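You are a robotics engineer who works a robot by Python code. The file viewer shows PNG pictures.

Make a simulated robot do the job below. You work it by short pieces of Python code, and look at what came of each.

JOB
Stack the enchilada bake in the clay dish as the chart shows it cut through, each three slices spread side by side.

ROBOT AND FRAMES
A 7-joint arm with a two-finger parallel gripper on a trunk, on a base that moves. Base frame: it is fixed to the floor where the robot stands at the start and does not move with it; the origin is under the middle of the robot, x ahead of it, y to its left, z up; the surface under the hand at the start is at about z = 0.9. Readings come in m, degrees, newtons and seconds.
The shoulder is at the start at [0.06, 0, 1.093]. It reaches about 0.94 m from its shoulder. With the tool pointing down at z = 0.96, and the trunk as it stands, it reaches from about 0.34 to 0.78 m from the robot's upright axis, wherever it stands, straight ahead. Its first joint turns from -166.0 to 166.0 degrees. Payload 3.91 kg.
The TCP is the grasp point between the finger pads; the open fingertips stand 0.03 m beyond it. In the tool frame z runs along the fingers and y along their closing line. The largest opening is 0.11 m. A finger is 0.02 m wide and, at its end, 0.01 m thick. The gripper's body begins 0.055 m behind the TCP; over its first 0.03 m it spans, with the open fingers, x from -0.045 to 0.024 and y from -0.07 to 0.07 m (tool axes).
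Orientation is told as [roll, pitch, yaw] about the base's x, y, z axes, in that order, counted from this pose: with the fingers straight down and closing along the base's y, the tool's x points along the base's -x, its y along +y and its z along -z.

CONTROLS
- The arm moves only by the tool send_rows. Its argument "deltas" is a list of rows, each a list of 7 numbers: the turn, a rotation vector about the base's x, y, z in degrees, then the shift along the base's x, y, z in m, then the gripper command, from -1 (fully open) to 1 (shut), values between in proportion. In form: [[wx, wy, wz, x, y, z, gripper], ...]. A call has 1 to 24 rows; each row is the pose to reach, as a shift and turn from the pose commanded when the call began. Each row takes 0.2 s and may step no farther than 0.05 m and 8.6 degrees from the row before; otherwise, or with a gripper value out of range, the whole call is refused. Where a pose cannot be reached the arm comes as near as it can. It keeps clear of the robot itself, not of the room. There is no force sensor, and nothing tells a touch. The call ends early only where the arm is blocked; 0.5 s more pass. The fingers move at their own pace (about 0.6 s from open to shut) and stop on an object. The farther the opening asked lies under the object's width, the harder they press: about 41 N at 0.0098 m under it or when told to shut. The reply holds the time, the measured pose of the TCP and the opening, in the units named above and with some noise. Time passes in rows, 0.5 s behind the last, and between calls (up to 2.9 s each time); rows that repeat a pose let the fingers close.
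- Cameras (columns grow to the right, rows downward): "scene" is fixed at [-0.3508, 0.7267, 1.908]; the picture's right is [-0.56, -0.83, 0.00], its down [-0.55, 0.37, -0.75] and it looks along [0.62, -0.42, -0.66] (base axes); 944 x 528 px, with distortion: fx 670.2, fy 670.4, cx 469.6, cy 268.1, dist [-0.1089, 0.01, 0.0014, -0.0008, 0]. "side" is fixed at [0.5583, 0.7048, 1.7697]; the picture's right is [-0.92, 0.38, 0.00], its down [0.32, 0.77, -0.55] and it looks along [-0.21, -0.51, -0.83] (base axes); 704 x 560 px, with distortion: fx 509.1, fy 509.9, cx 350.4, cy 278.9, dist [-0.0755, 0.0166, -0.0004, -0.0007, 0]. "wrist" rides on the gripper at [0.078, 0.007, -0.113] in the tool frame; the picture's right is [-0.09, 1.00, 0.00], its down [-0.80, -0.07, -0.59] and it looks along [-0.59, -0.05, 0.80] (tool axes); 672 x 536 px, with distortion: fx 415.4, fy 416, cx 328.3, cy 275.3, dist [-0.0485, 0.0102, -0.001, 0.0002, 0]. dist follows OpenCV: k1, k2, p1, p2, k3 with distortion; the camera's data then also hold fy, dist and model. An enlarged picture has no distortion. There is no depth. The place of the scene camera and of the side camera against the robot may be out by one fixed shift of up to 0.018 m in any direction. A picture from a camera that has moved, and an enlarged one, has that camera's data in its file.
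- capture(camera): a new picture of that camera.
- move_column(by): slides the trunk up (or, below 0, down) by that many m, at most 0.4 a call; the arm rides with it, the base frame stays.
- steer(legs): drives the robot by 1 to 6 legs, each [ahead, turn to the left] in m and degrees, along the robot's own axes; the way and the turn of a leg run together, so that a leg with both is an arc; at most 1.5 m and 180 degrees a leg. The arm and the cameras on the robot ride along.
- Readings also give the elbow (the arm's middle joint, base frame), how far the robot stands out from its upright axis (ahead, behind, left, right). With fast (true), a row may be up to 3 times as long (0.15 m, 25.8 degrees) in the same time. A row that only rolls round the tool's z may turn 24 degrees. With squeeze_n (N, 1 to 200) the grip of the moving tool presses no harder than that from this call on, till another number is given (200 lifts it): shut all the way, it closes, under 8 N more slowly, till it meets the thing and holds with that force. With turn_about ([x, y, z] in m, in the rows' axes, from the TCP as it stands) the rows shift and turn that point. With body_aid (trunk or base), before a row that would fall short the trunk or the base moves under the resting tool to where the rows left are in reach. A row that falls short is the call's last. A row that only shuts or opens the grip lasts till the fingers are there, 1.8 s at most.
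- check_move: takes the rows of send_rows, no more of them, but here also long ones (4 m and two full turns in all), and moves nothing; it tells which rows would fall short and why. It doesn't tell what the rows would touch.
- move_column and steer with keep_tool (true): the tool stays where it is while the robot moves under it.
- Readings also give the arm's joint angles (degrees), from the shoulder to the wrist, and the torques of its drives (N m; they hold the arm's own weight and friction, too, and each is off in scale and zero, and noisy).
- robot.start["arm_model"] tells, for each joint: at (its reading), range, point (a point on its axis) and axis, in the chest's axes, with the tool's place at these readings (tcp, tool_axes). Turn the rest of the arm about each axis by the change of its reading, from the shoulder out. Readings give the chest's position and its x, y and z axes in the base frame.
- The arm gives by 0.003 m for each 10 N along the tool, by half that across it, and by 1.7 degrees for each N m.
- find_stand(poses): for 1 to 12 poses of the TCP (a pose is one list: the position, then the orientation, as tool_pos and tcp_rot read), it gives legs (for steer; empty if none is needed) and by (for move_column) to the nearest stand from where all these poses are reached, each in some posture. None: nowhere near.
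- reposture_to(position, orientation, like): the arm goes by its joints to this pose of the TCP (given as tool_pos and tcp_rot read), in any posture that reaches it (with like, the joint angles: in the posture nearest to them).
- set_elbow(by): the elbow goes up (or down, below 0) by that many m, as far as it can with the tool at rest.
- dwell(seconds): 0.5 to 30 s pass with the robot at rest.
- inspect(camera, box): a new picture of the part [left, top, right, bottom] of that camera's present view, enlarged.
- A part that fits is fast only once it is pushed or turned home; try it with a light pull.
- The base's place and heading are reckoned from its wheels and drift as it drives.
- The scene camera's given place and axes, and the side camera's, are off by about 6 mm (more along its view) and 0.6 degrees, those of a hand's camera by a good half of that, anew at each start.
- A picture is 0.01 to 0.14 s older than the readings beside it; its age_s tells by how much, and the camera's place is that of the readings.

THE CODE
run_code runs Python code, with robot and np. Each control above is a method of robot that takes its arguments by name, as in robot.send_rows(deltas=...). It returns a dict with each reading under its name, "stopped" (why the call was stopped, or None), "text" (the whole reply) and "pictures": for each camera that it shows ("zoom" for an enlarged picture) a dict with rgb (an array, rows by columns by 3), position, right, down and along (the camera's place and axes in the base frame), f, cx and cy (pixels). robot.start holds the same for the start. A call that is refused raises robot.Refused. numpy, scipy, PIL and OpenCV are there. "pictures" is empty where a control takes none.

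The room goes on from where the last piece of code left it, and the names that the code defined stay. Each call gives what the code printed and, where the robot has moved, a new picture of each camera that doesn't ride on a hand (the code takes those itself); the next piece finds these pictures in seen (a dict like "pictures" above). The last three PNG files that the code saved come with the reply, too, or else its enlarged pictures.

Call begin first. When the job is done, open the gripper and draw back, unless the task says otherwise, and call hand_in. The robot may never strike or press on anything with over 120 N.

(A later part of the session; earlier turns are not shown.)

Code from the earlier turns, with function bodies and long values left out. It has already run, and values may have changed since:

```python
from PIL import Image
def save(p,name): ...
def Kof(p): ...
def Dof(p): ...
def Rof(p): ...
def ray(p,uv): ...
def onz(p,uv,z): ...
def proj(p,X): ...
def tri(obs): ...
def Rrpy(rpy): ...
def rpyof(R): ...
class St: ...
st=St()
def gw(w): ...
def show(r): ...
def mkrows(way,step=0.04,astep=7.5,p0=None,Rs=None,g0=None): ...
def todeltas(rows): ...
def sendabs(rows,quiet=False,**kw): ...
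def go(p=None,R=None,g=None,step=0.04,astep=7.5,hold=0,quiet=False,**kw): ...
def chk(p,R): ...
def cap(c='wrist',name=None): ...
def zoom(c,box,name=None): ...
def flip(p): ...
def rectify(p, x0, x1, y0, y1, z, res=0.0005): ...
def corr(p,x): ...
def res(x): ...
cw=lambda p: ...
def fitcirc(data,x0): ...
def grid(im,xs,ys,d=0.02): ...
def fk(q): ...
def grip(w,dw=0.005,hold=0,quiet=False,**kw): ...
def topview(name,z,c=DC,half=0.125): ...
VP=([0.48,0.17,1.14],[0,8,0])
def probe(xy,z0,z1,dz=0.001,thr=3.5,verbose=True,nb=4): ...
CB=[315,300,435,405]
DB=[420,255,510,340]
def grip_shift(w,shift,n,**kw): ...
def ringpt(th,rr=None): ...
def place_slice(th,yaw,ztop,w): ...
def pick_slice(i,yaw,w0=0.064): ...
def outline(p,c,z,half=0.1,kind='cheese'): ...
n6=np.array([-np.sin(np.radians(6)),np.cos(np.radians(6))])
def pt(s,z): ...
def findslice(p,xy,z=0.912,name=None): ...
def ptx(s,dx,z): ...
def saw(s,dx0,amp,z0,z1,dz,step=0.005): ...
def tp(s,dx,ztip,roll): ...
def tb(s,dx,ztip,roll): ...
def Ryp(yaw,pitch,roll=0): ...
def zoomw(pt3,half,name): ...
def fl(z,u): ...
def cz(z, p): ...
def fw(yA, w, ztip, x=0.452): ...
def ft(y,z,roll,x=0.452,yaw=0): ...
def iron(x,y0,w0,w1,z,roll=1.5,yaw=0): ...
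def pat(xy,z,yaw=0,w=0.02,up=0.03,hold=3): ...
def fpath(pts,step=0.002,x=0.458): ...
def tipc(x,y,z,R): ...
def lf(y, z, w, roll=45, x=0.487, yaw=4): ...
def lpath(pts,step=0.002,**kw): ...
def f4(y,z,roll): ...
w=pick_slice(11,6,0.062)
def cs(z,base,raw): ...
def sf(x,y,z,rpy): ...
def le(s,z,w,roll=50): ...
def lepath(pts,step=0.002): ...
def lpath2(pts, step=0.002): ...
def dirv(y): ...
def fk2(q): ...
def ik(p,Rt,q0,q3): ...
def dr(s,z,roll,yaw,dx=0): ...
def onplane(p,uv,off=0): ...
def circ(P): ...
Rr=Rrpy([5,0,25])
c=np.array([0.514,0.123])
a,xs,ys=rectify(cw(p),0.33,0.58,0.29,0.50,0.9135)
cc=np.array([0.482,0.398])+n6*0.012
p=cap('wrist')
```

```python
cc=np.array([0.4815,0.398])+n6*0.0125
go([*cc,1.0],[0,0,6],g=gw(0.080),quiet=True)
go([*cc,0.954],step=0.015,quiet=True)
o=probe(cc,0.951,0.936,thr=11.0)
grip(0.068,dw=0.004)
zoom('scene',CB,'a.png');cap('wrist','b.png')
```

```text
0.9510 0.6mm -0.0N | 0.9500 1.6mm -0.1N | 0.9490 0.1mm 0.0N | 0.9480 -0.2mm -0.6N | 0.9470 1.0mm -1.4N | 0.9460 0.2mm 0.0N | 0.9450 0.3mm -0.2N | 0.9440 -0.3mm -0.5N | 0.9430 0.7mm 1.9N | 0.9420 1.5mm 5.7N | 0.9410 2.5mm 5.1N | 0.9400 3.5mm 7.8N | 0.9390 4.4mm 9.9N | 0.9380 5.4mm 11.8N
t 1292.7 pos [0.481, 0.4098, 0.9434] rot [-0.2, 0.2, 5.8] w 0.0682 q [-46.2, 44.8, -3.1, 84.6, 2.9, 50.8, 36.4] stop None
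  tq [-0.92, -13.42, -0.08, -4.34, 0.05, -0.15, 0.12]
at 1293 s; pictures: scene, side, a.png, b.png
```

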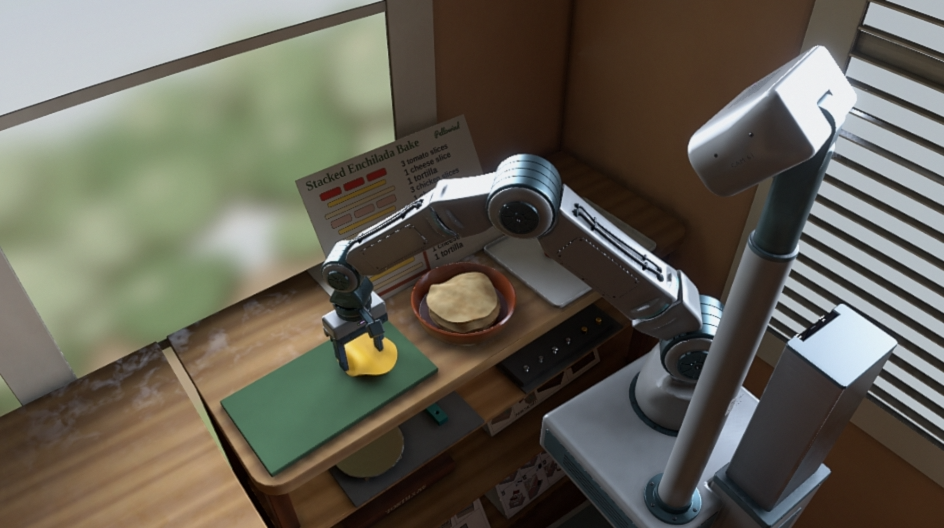

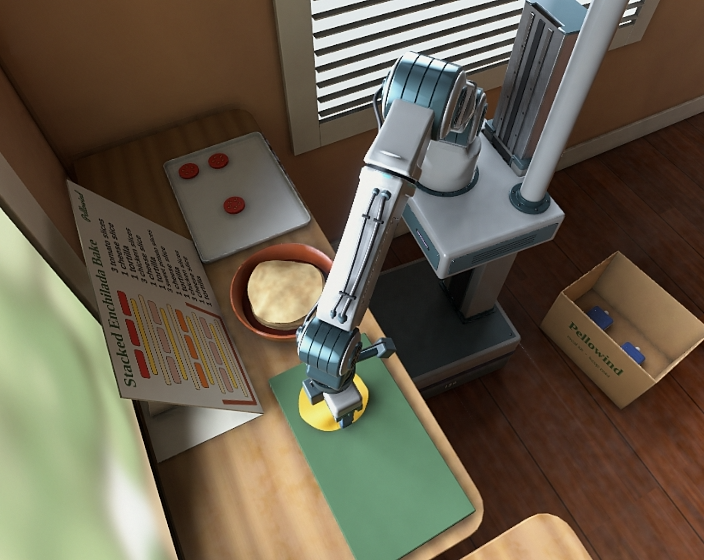

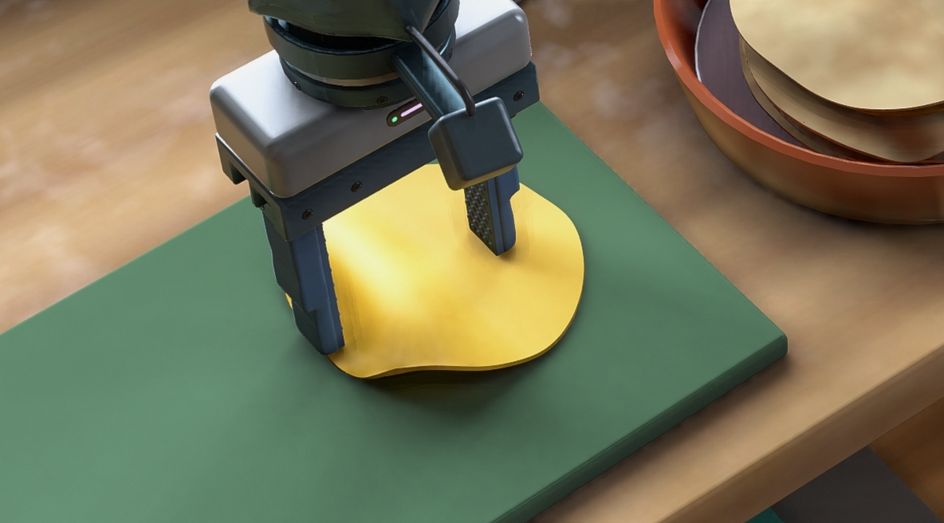

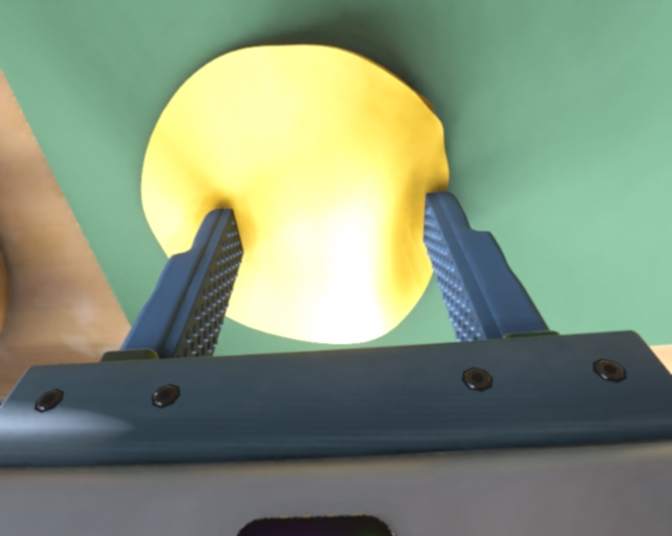

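```python
grip(0.056,dw=0.004,quiet=True)
go([*cc,0.9400],quiet=True)
grip(0.010,dw=0.004,quiet=True)
grip(0.0045,dw=0.0055,hold=2)
zoom('scene',CB,'a.png')
go([*cc,0.955],step=0.003,quiet=True)
go([*cc,1.0],step=0.008)
zoom('scene',CB,'b.png');cap('wrist','c.png')
```

```text
t 1300.1 pos [0.4798, 0.4105, 0.9431] rot [-0.2, -0.2, 5.8] w 0.0072 q [-46.4, 44.6, -3.3, 84.9, 2.7, 50.5, 36.6] stop None
  tq [-0.71, -14.46, 0.29, -4.02, 0.11, 0.06, 0.04]
t 1303.1 pos [0.4808, 0.4108, 1.0003] rot [-0.2, 0.1, 5.7] w 0.0065 q [-46.5, 40.3, -3.3, 82.7, 2.4, 57.1, 36.9] stop None
at 1304 s; pictures: scene, side, a.png, b.png, c.png
```

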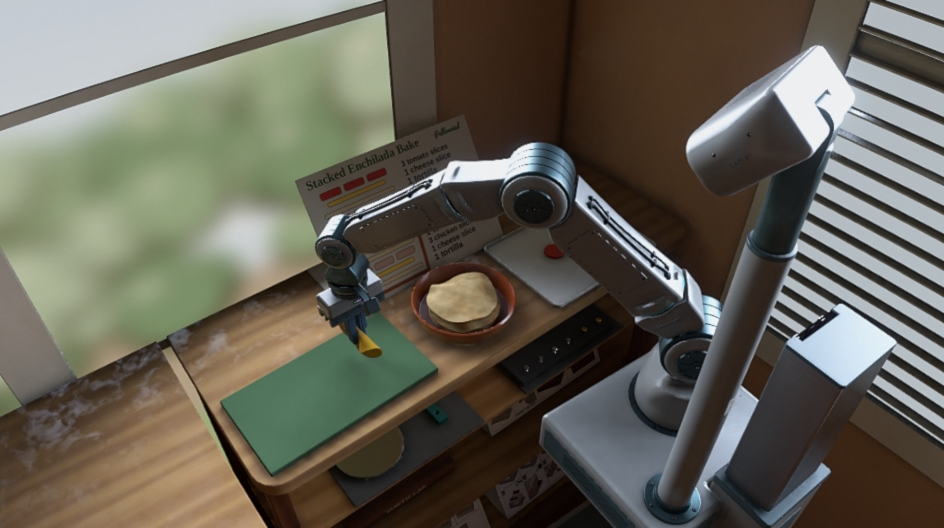

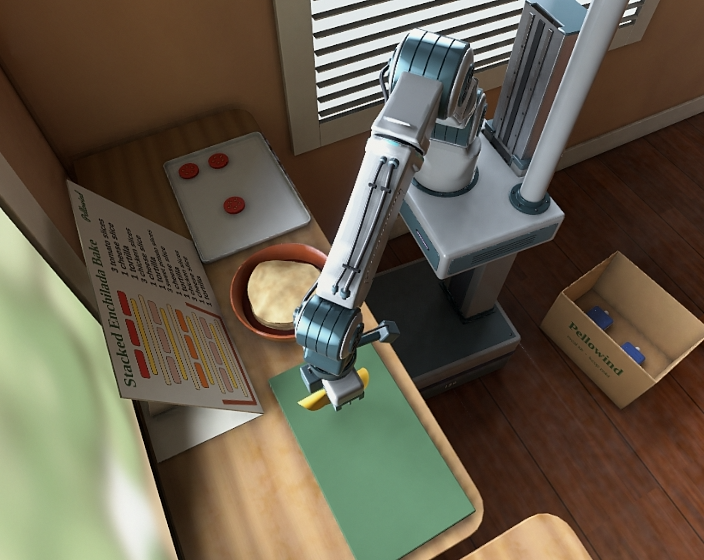

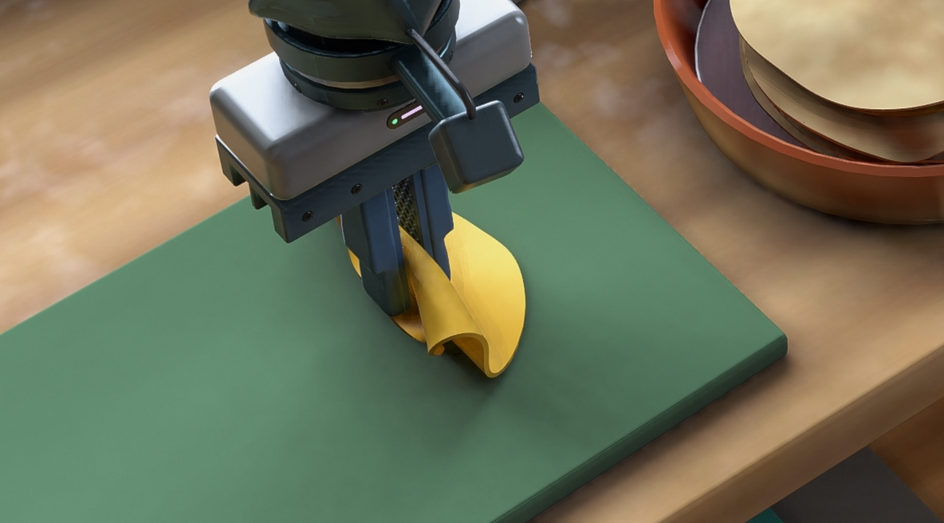

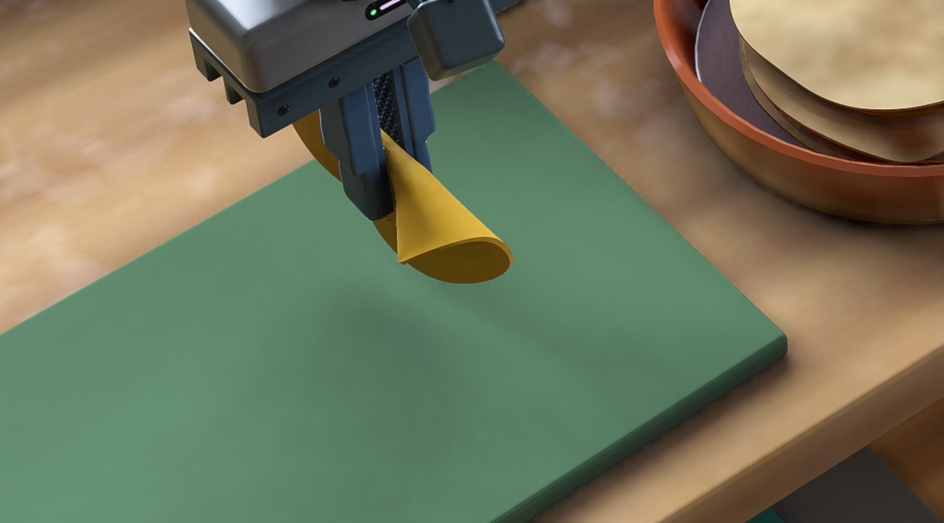

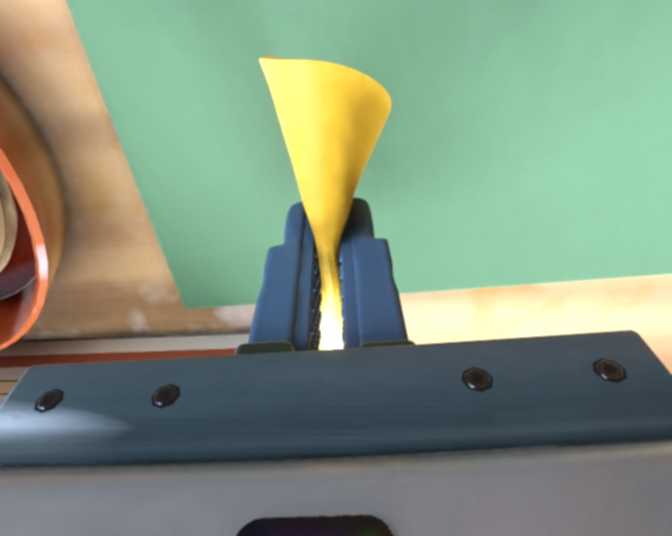

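```python
go([*cc,1.08],step=0.02,quiet=True)
go(pt(-0.020,1.08),[0,0,6],step=0.025,quiet=True)
go(pt(-0.020,1.025),step=0.012,quiet=True)
zoom('scene',[415,255,515,330],'a.png')
way=[(-0.020,1.0135),(-0.016,1.0095),(-0.006,1.006),(0.006,1.002)]
sendabs(mkrows([(pt(s,z),None,None) for s,z in way],step=0.003))
zoom('scene',[415,255,515,330],'b.png');cap('wrist','c.png')
```

```text
t 1313.2 pos [0.4882, 0.1748, 1.0017] rot [-0.2, 0.1, 5.7] w 0.0065 q [-28.7, 24.3, -8.0, 111.2, 4.3, 44.8, 12.5] stop None
at 1313 s; pictures: scene, side, a.png, b.png, c.png
```

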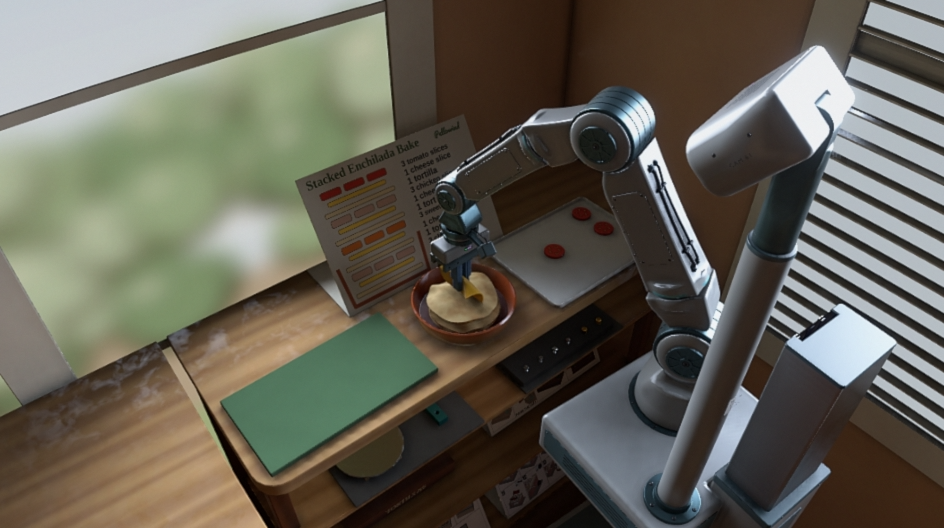

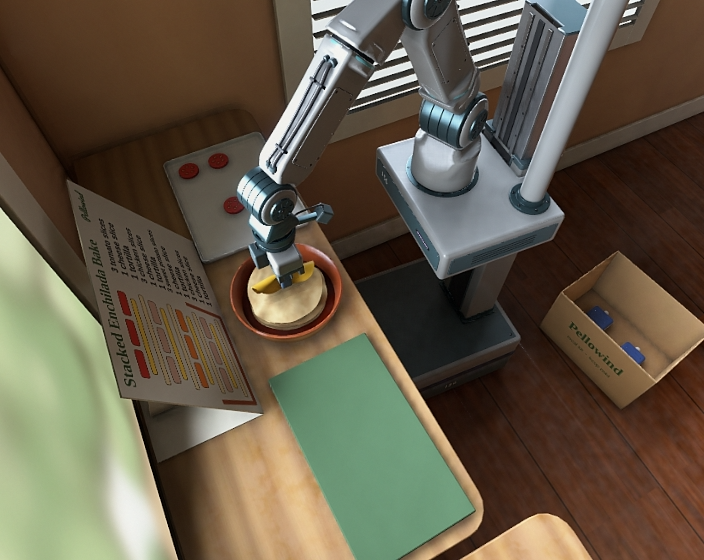

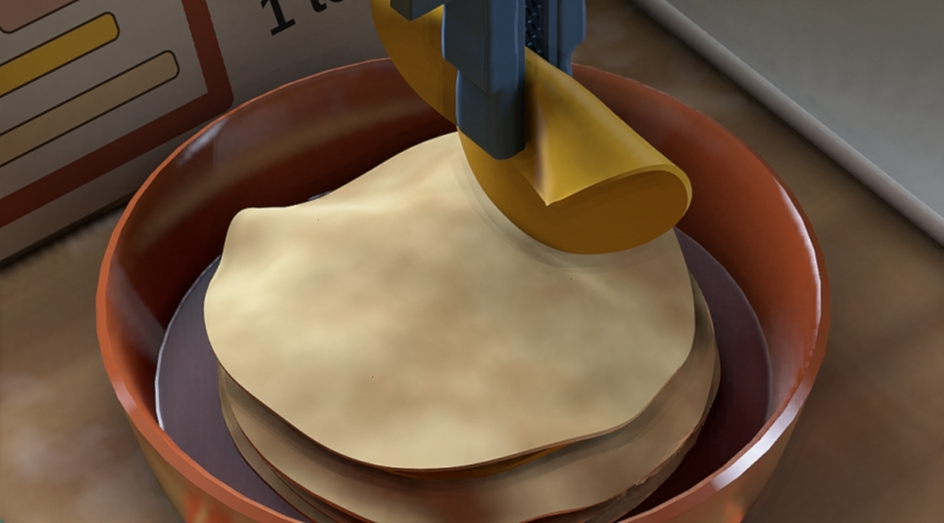

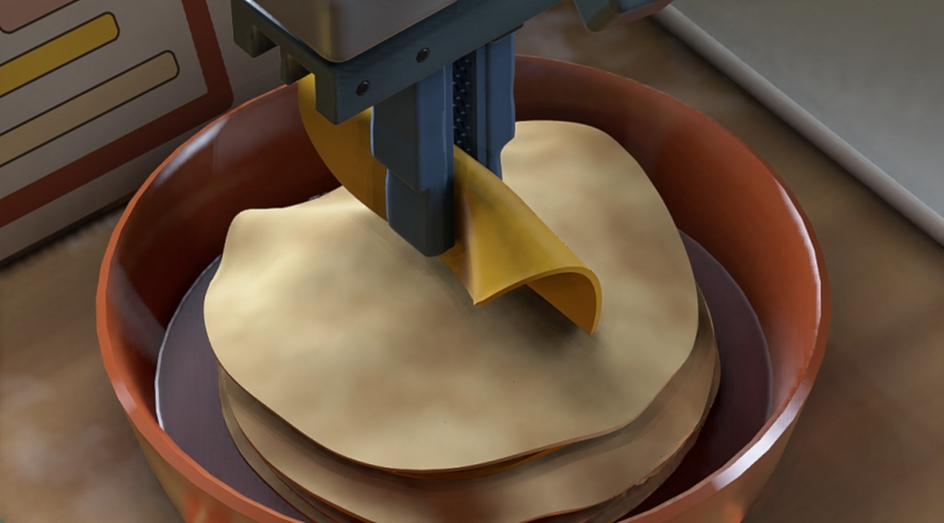

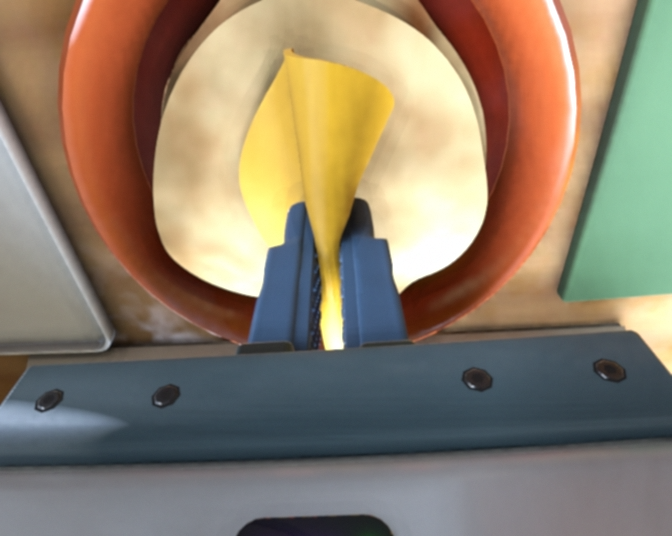

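```python
way=[(0.018,0.997),(0.021,0.992),(0.020,0.987),(0.017,0.984),(0.013,0.981)]
sendabs(mkrows([(pt(s,z),None,None) for s,z in way],step=0.003))
zoom('scene',[425,265,505,330],'a.png');zoom('side',[255,262,325,322],'b.png');cap('wrist','c.png')
```

```text
t 1316.2 pos [0.4871, 0.1815, 0.9812] rot [-0.2, 0.1, 5.7] w 0.0065 q [-29.1, 26.5, -7.4, 111.8, 4.7, 42.0, 13.2] stop None
at 1316 s; pictures: scene, side, a.png, b.png, c.png
```

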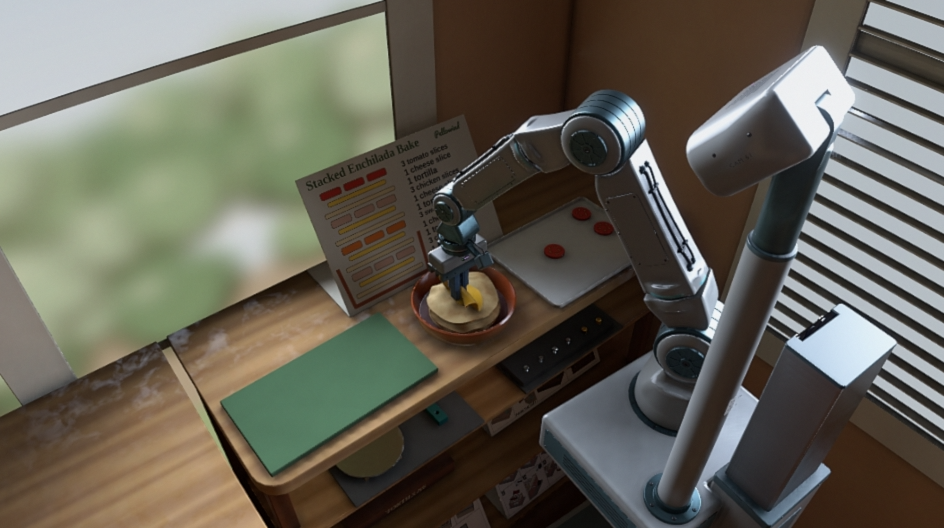

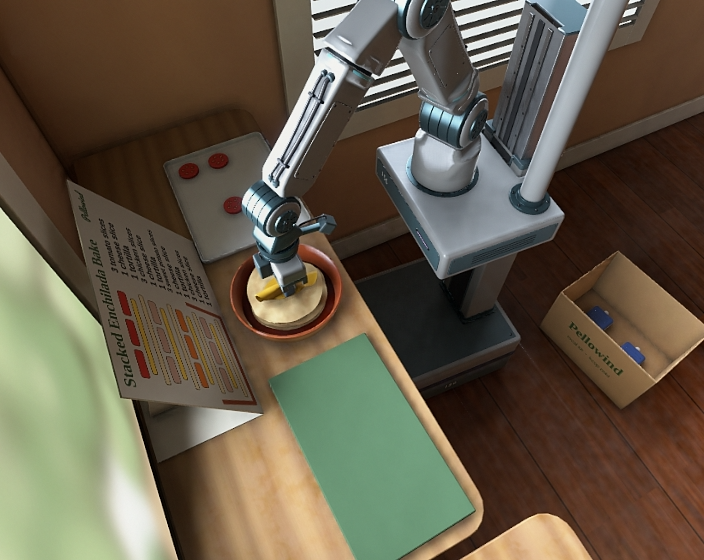

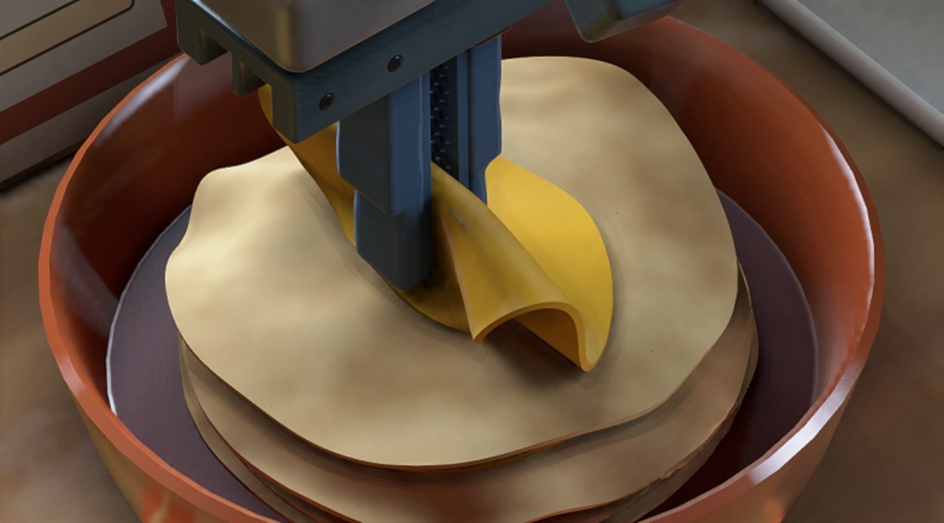

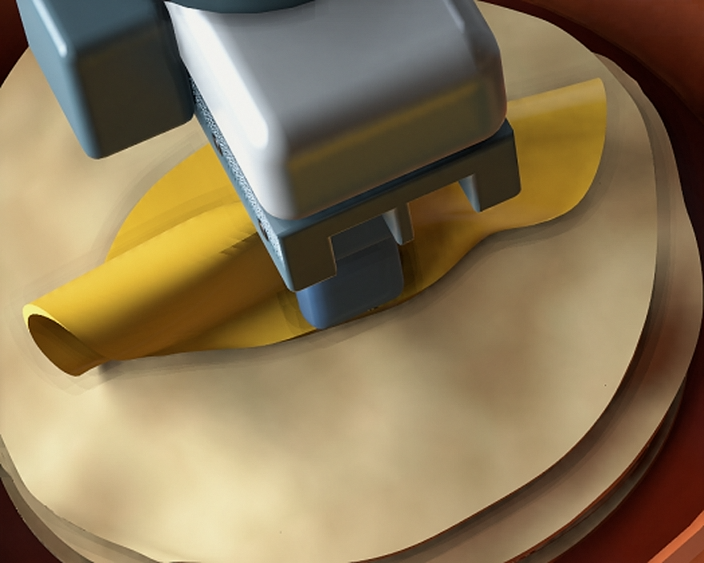

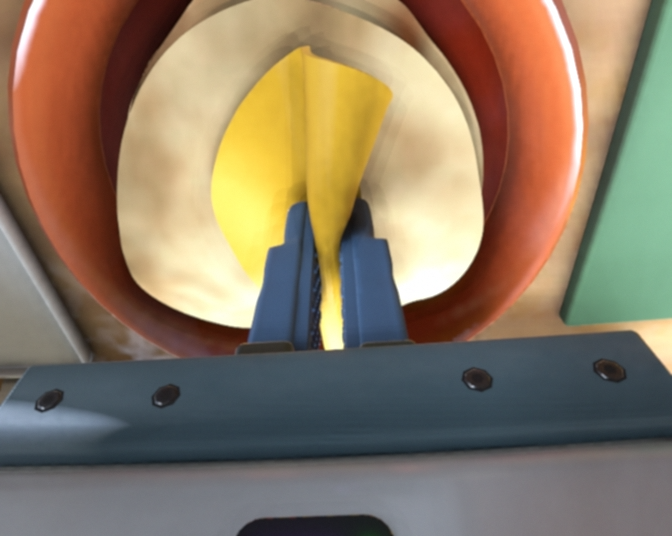

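```python
xy=np.array(pt(0.013,0))[:2]
o=probe(xy,0.981,0.970,thr=2.0,nb=2)
grip(0.040,dw=0.003)
zoom('scene',[425,265,505,330],'a.png')
grip(0.078,dw=0.003,hold=2)
zoom('scene',[425,265,505,330],'b.png');cap('wrist','c.png')
```

```text
0.9810 0.4mm -0.0N | 0.9800 -0.4mm -0.3N | 0.9790 0.4mm 0.6N | 0.9780 -0.5mm 0.9N | 0.9770 -0.4mm 1.2N | 0.9760 0.7mm 2.9N
t 1322.7 pos [0.4875, 0.18, 0.9769] rot [0.0, -0.1, 5.8] w 0.0403 q [-28.9, 26.9, -7.3, 112.1, 4.8, 41.1, 13.0] stop None
  tq [-1.07, -13.73, -0.29, -5.55, -0.02, 0.25, 0.02]
t 1336.1 pos [0.4867, 0.1821, 0.9756] rot [-0.2, -0.1, 5.8] w 0.0781 q [-29.0, 27.0, -7.3, 112.0, 4.7, 41.2, 13.1] stop None
  tq [0.03, -13.83, -0.89, -5.69, -0.13, 0.07, 0.04]
at 1336 s; pictures: scene, side, a.png, b.png, c.png
```

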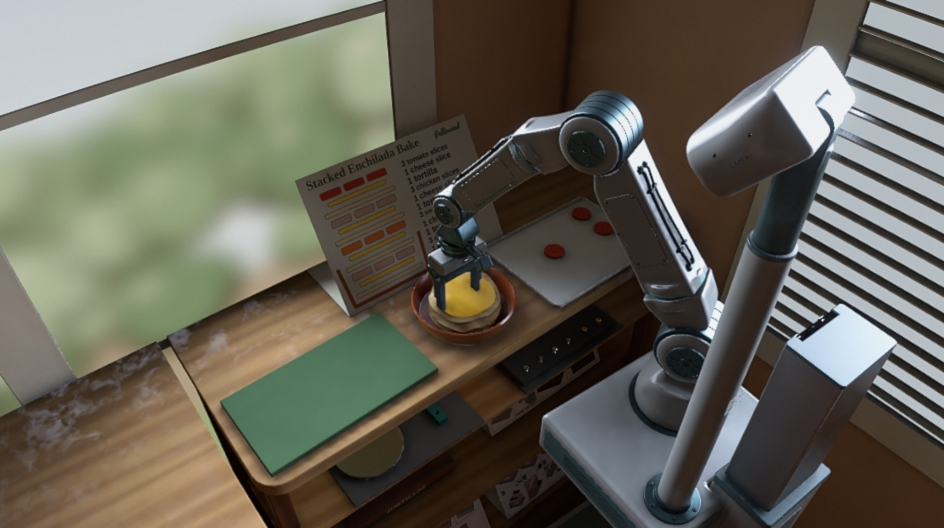

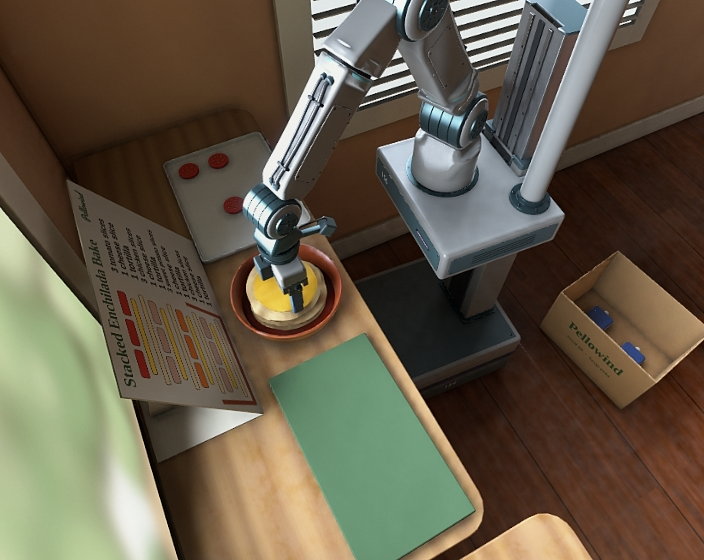

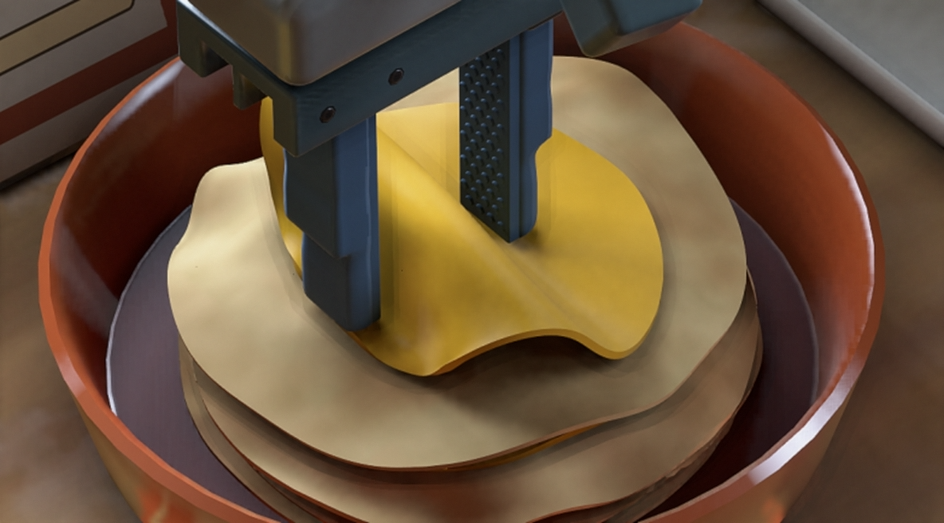

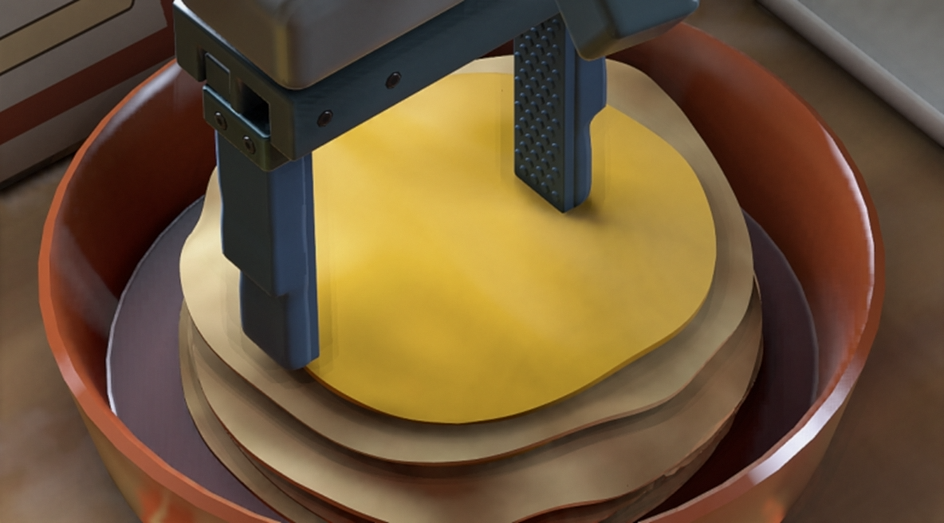

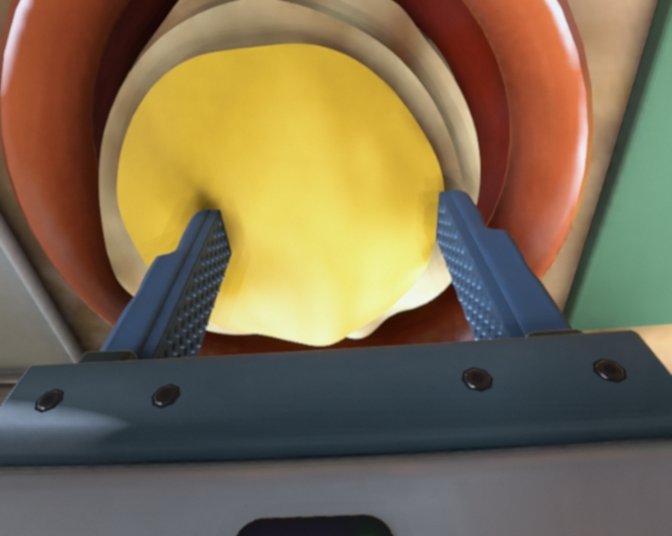

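```python
go([*xy,0.992],step=0.003,quiet=True)
zoom('scene',[425,265,505,330],'a.png')
```

```text
at 1338 s; pictures: scene, side, a.png
```

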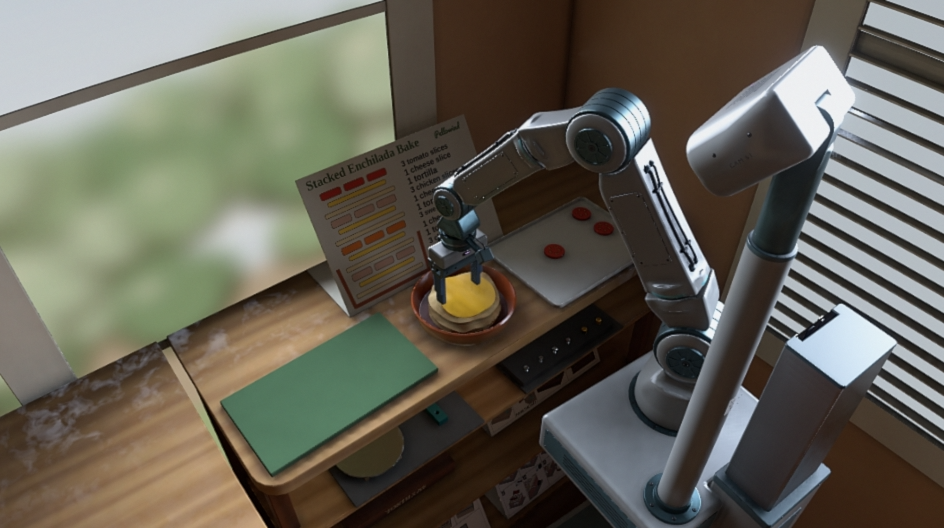

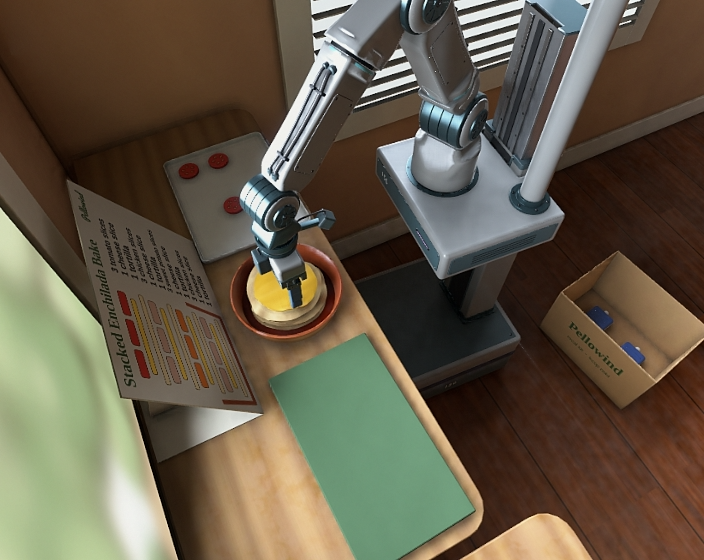

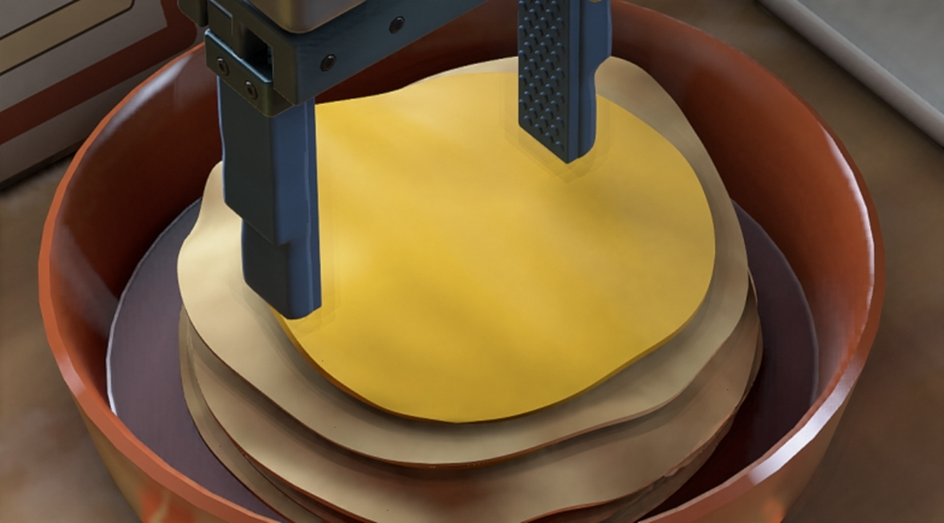

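```python
go([*xy,1.04],step=0.015,quiet=True)
for th in (66,-54,186):
    t=ringpt(th)
    go([*t,1.01],[0,0,6],g=gw(0.01),quiet=True)
    go([*t,0.988],step=0.007,quiet=True)
    o=probe(t,0.985,0.972,thr=1.8)
    go([*t,1.005],step=0.008,quiet=True)
go(*VP,g=-1)
p=topview('a.png',0.949)
zoom('scene',DB,'b.png'); zoom('side',[230,240,345,340],'c.png')
```

```text
0.9850 0.2mm -0.0N | 0.9840 1.0mm -0.2N | 0.9830 0.8mm 0.6N | 0.9820 0.3mm 0.8N | 0.9810 0.0mm -0.2N | 0.9800 -1.1mm 0.5N | 0.9790 -1.0mm -0.4N | 0.9780 -0.8mm -0.0N | 0.9770 0.1mm 1.1N | 0.9760 1.1mm 2.2N
0.9850 -0.2mm -0.0N | 0.9840 -1.4mm 0.3N | 0.9830 -0.4mm -0.7N | 0.9820 0.3mm 0.5N | 0.9810 -0.1mm -0.5N | 0.9800 -0.8mm 0.2N | 0.9790 0.0mm -0.2N | 0.9780 0.8mm 0.6N | 0.9770 0.7mm -0.2N | 0.9760 1.0mm 1.6N | 0.9750 0.6mm 2.3N
0.9850 -0.5mm -0.0N | 0.9840 -1.5mm -0.5N | 0.9830 0.0mm -0.1N | 0.9820 0.4mm 0.4N | 0.9810 0.1mm -0.5N | 0.9800 -0.4mm -0.5N | 0.9790 -1.6mm -1.4N | 0.9780 -0.4mm -1.6N | 0.9770 0.5mm -0.1N | 0.9760 0.0mm 1.2N | 0.9750 0.9mm 2.8N
t 1365.7 pos [0.4794, 0.17, 1.1398] rot [0.1, 7.9, 0.1] w 0.1099 q [-27.8, 16.5, -8.6, 97.8, 5.2, 73.3, 17.4] stop None
at 1366 s; pictures: scene, side, a.png, b.png, c.png
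```

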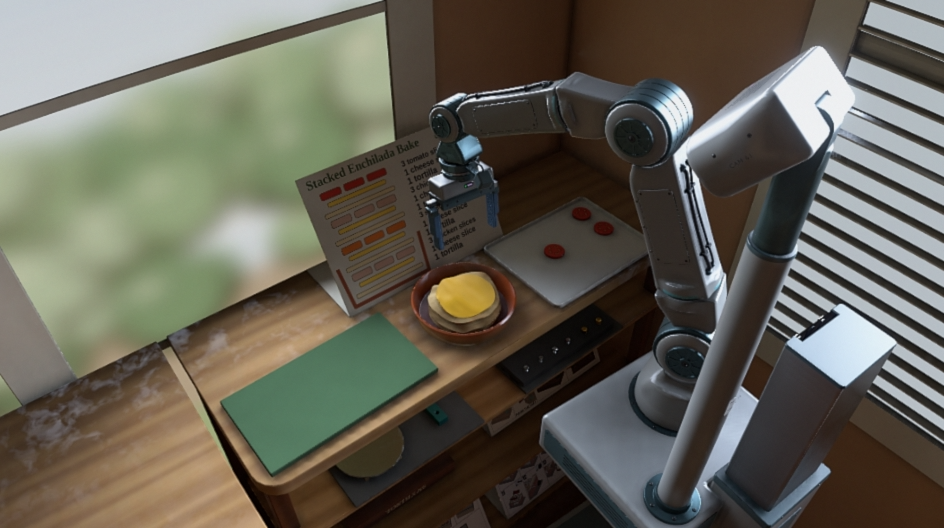

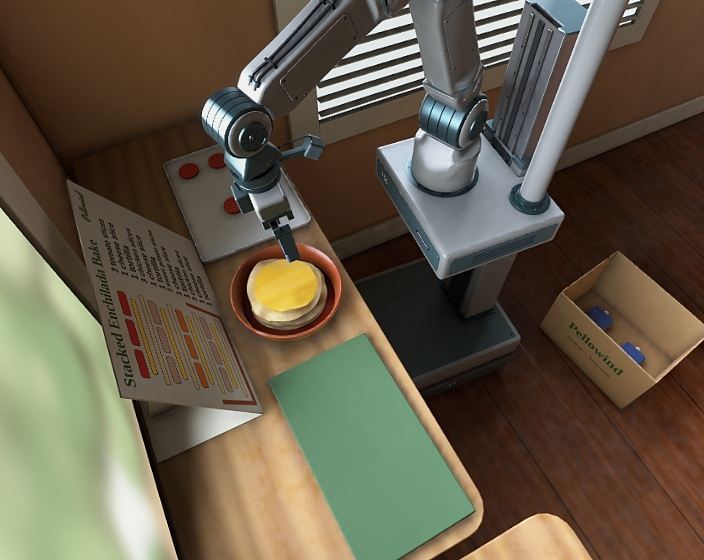

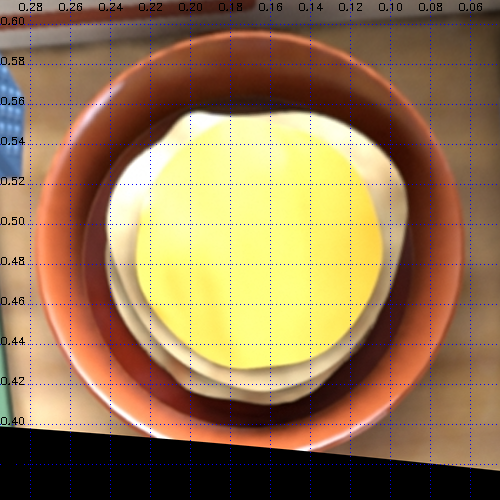

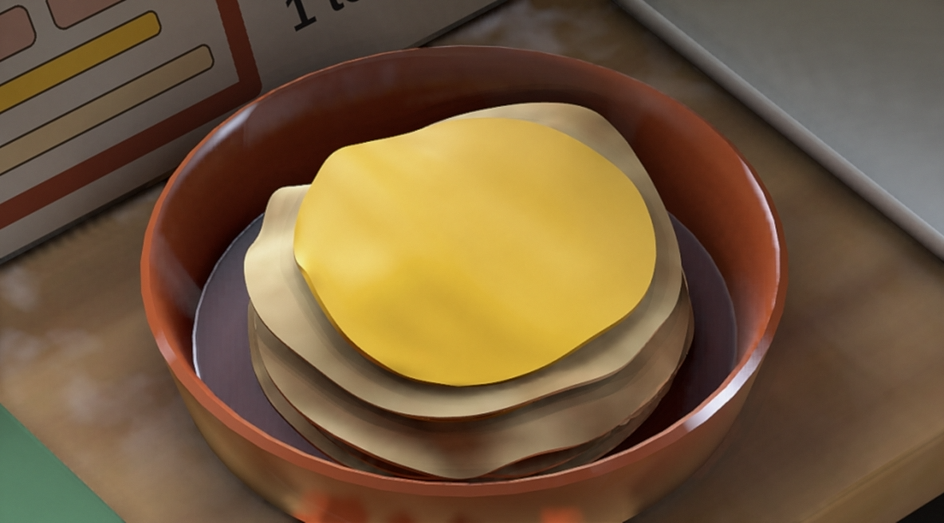

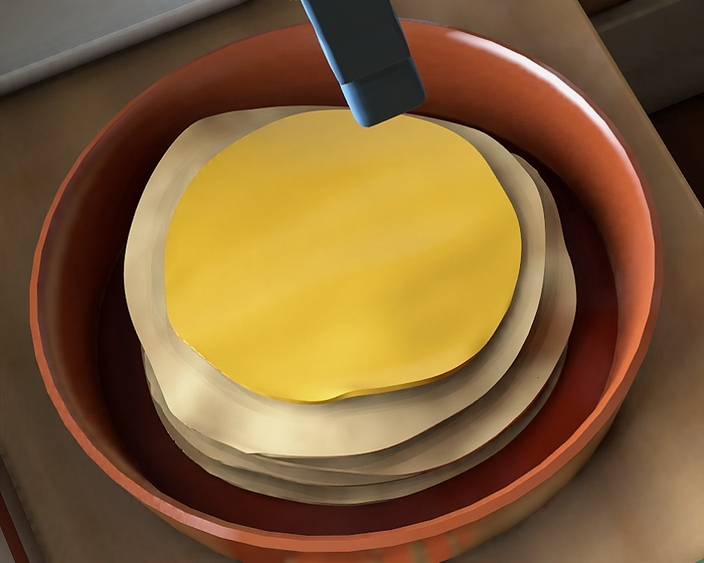

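```python
go([0.49,0.1,1.05],[0,0,0],quiet=True)
w=pick_slice(6,0,0.066)
place_slice(66,66,0.9495,w)
zoom('scene',DB,'a.png')
```

```text
slice 6 to [ 0.5241 -0.1055] [ 0.5243 -0.1048] 0.04884233247915602
t 1376.7 pos [0.5267, -0.1042, 0.9998] rot [0.0, 0.1, -0.2] w 0.038 q [-0.2, 26.8, -15.9, 108.3, 9.8, 46.3, -20.8] stop None
Traceback (most recent call last):
  File "code197", line 2, in <module>
    w=pick_slice(6,0,0.066)
  File "code52", line 15, in pick_slice
    w=r['grip_width'];assert 0.04<w<0.055
                             ^^^^^^^^^^^^
AssertionError
at 1377 s; pictures: scene, side
```

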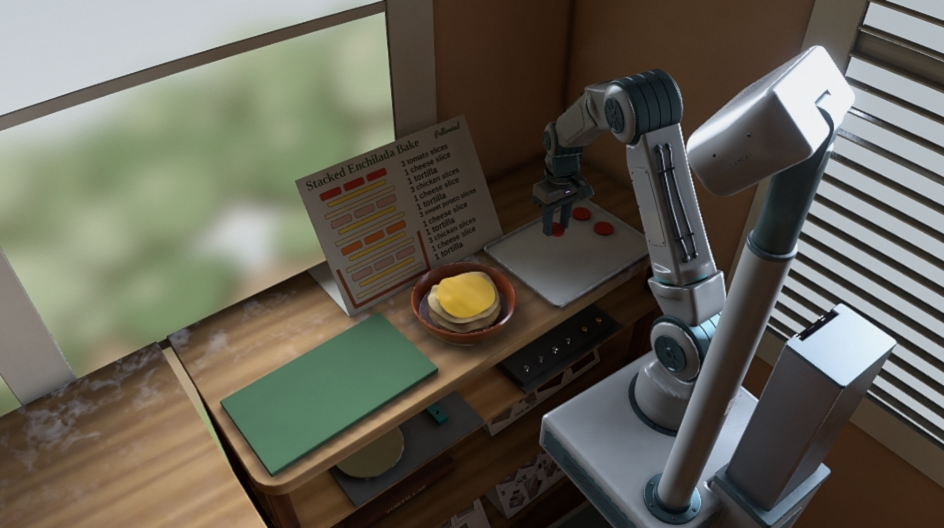

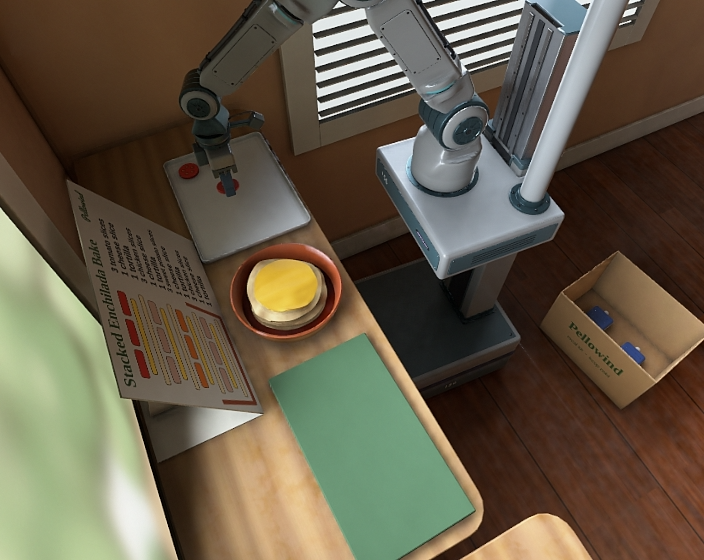

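```python
zoom('wrist',[230,110,430,290],'a.png');zoom('side',[205,165,250,205],'b.png');zoom('scene',[535,205,585,245],'c.png')
print(st.last['grip_width'])
```

```text
0.038
at 1377 s; pictures: a.png, b.png, c.png
```

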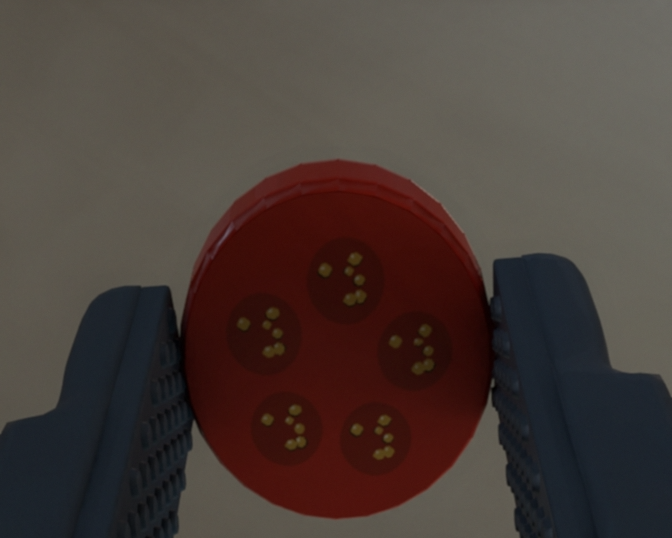

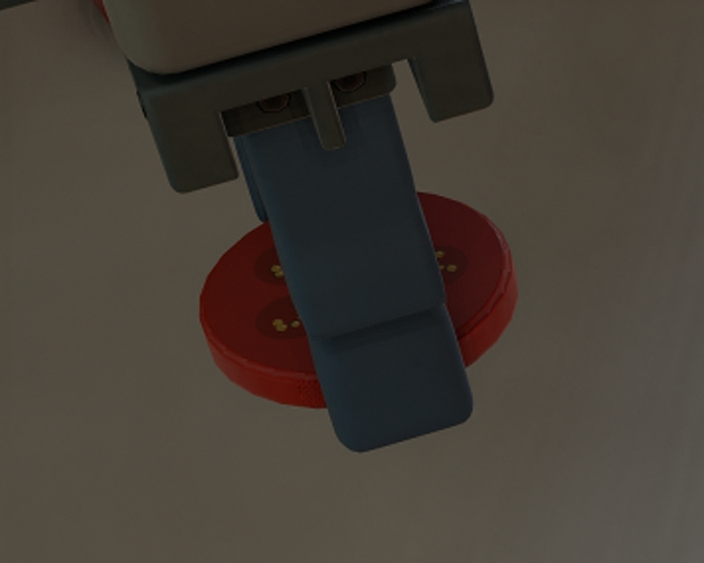

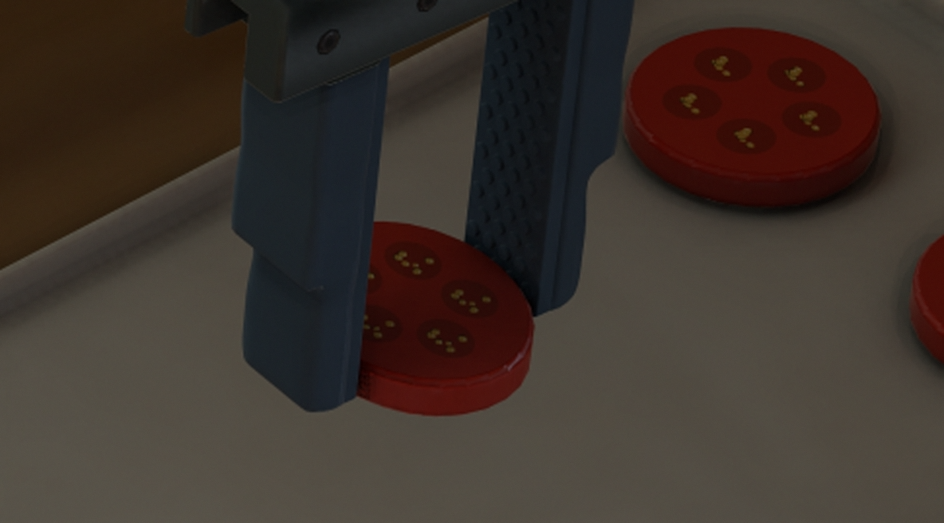

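```python
c6=st.p[:2].copy()
go([*c6,0.945],step=0.02,quiet=True)
go([*c6,0.9362],step=0.004,quiet=True)
go(g=gw(0.060),hold=2)
go([*c6,0.95],step=0.005,quiet=True)
go([*c6,0.985],step=0.02,hold=3,quiet=True)
p=cap('wrist');print(findslice(p,c6,z=0.912))
a,xs,ys=rectify(cw(p),c6[0]-0.04,c6[0]+0.04,c6[1]-0.04,c6[1]+0.04,0.912);Image.fromarray(np.clip(np.array(a)*1.8,0,255).astype(np.uint8)).resize((640,640)).save('a.png')
zoom('scene',[535,225,585,265],'b.png')
```

```text
t 1379.7 pos [0.5254, -0.1044, 0.9359] rot [0.0, 0.1, -0.2] w 0.06 q [1.8, 33.3, -13.7, 110.5, 12.2, 37.8, -22.9] stop None
(array([ 0.5246, -0.1039]), np.float64(0.046777577268376384))
at 1382 s; pictures: scene, side, a.png, b.png
```

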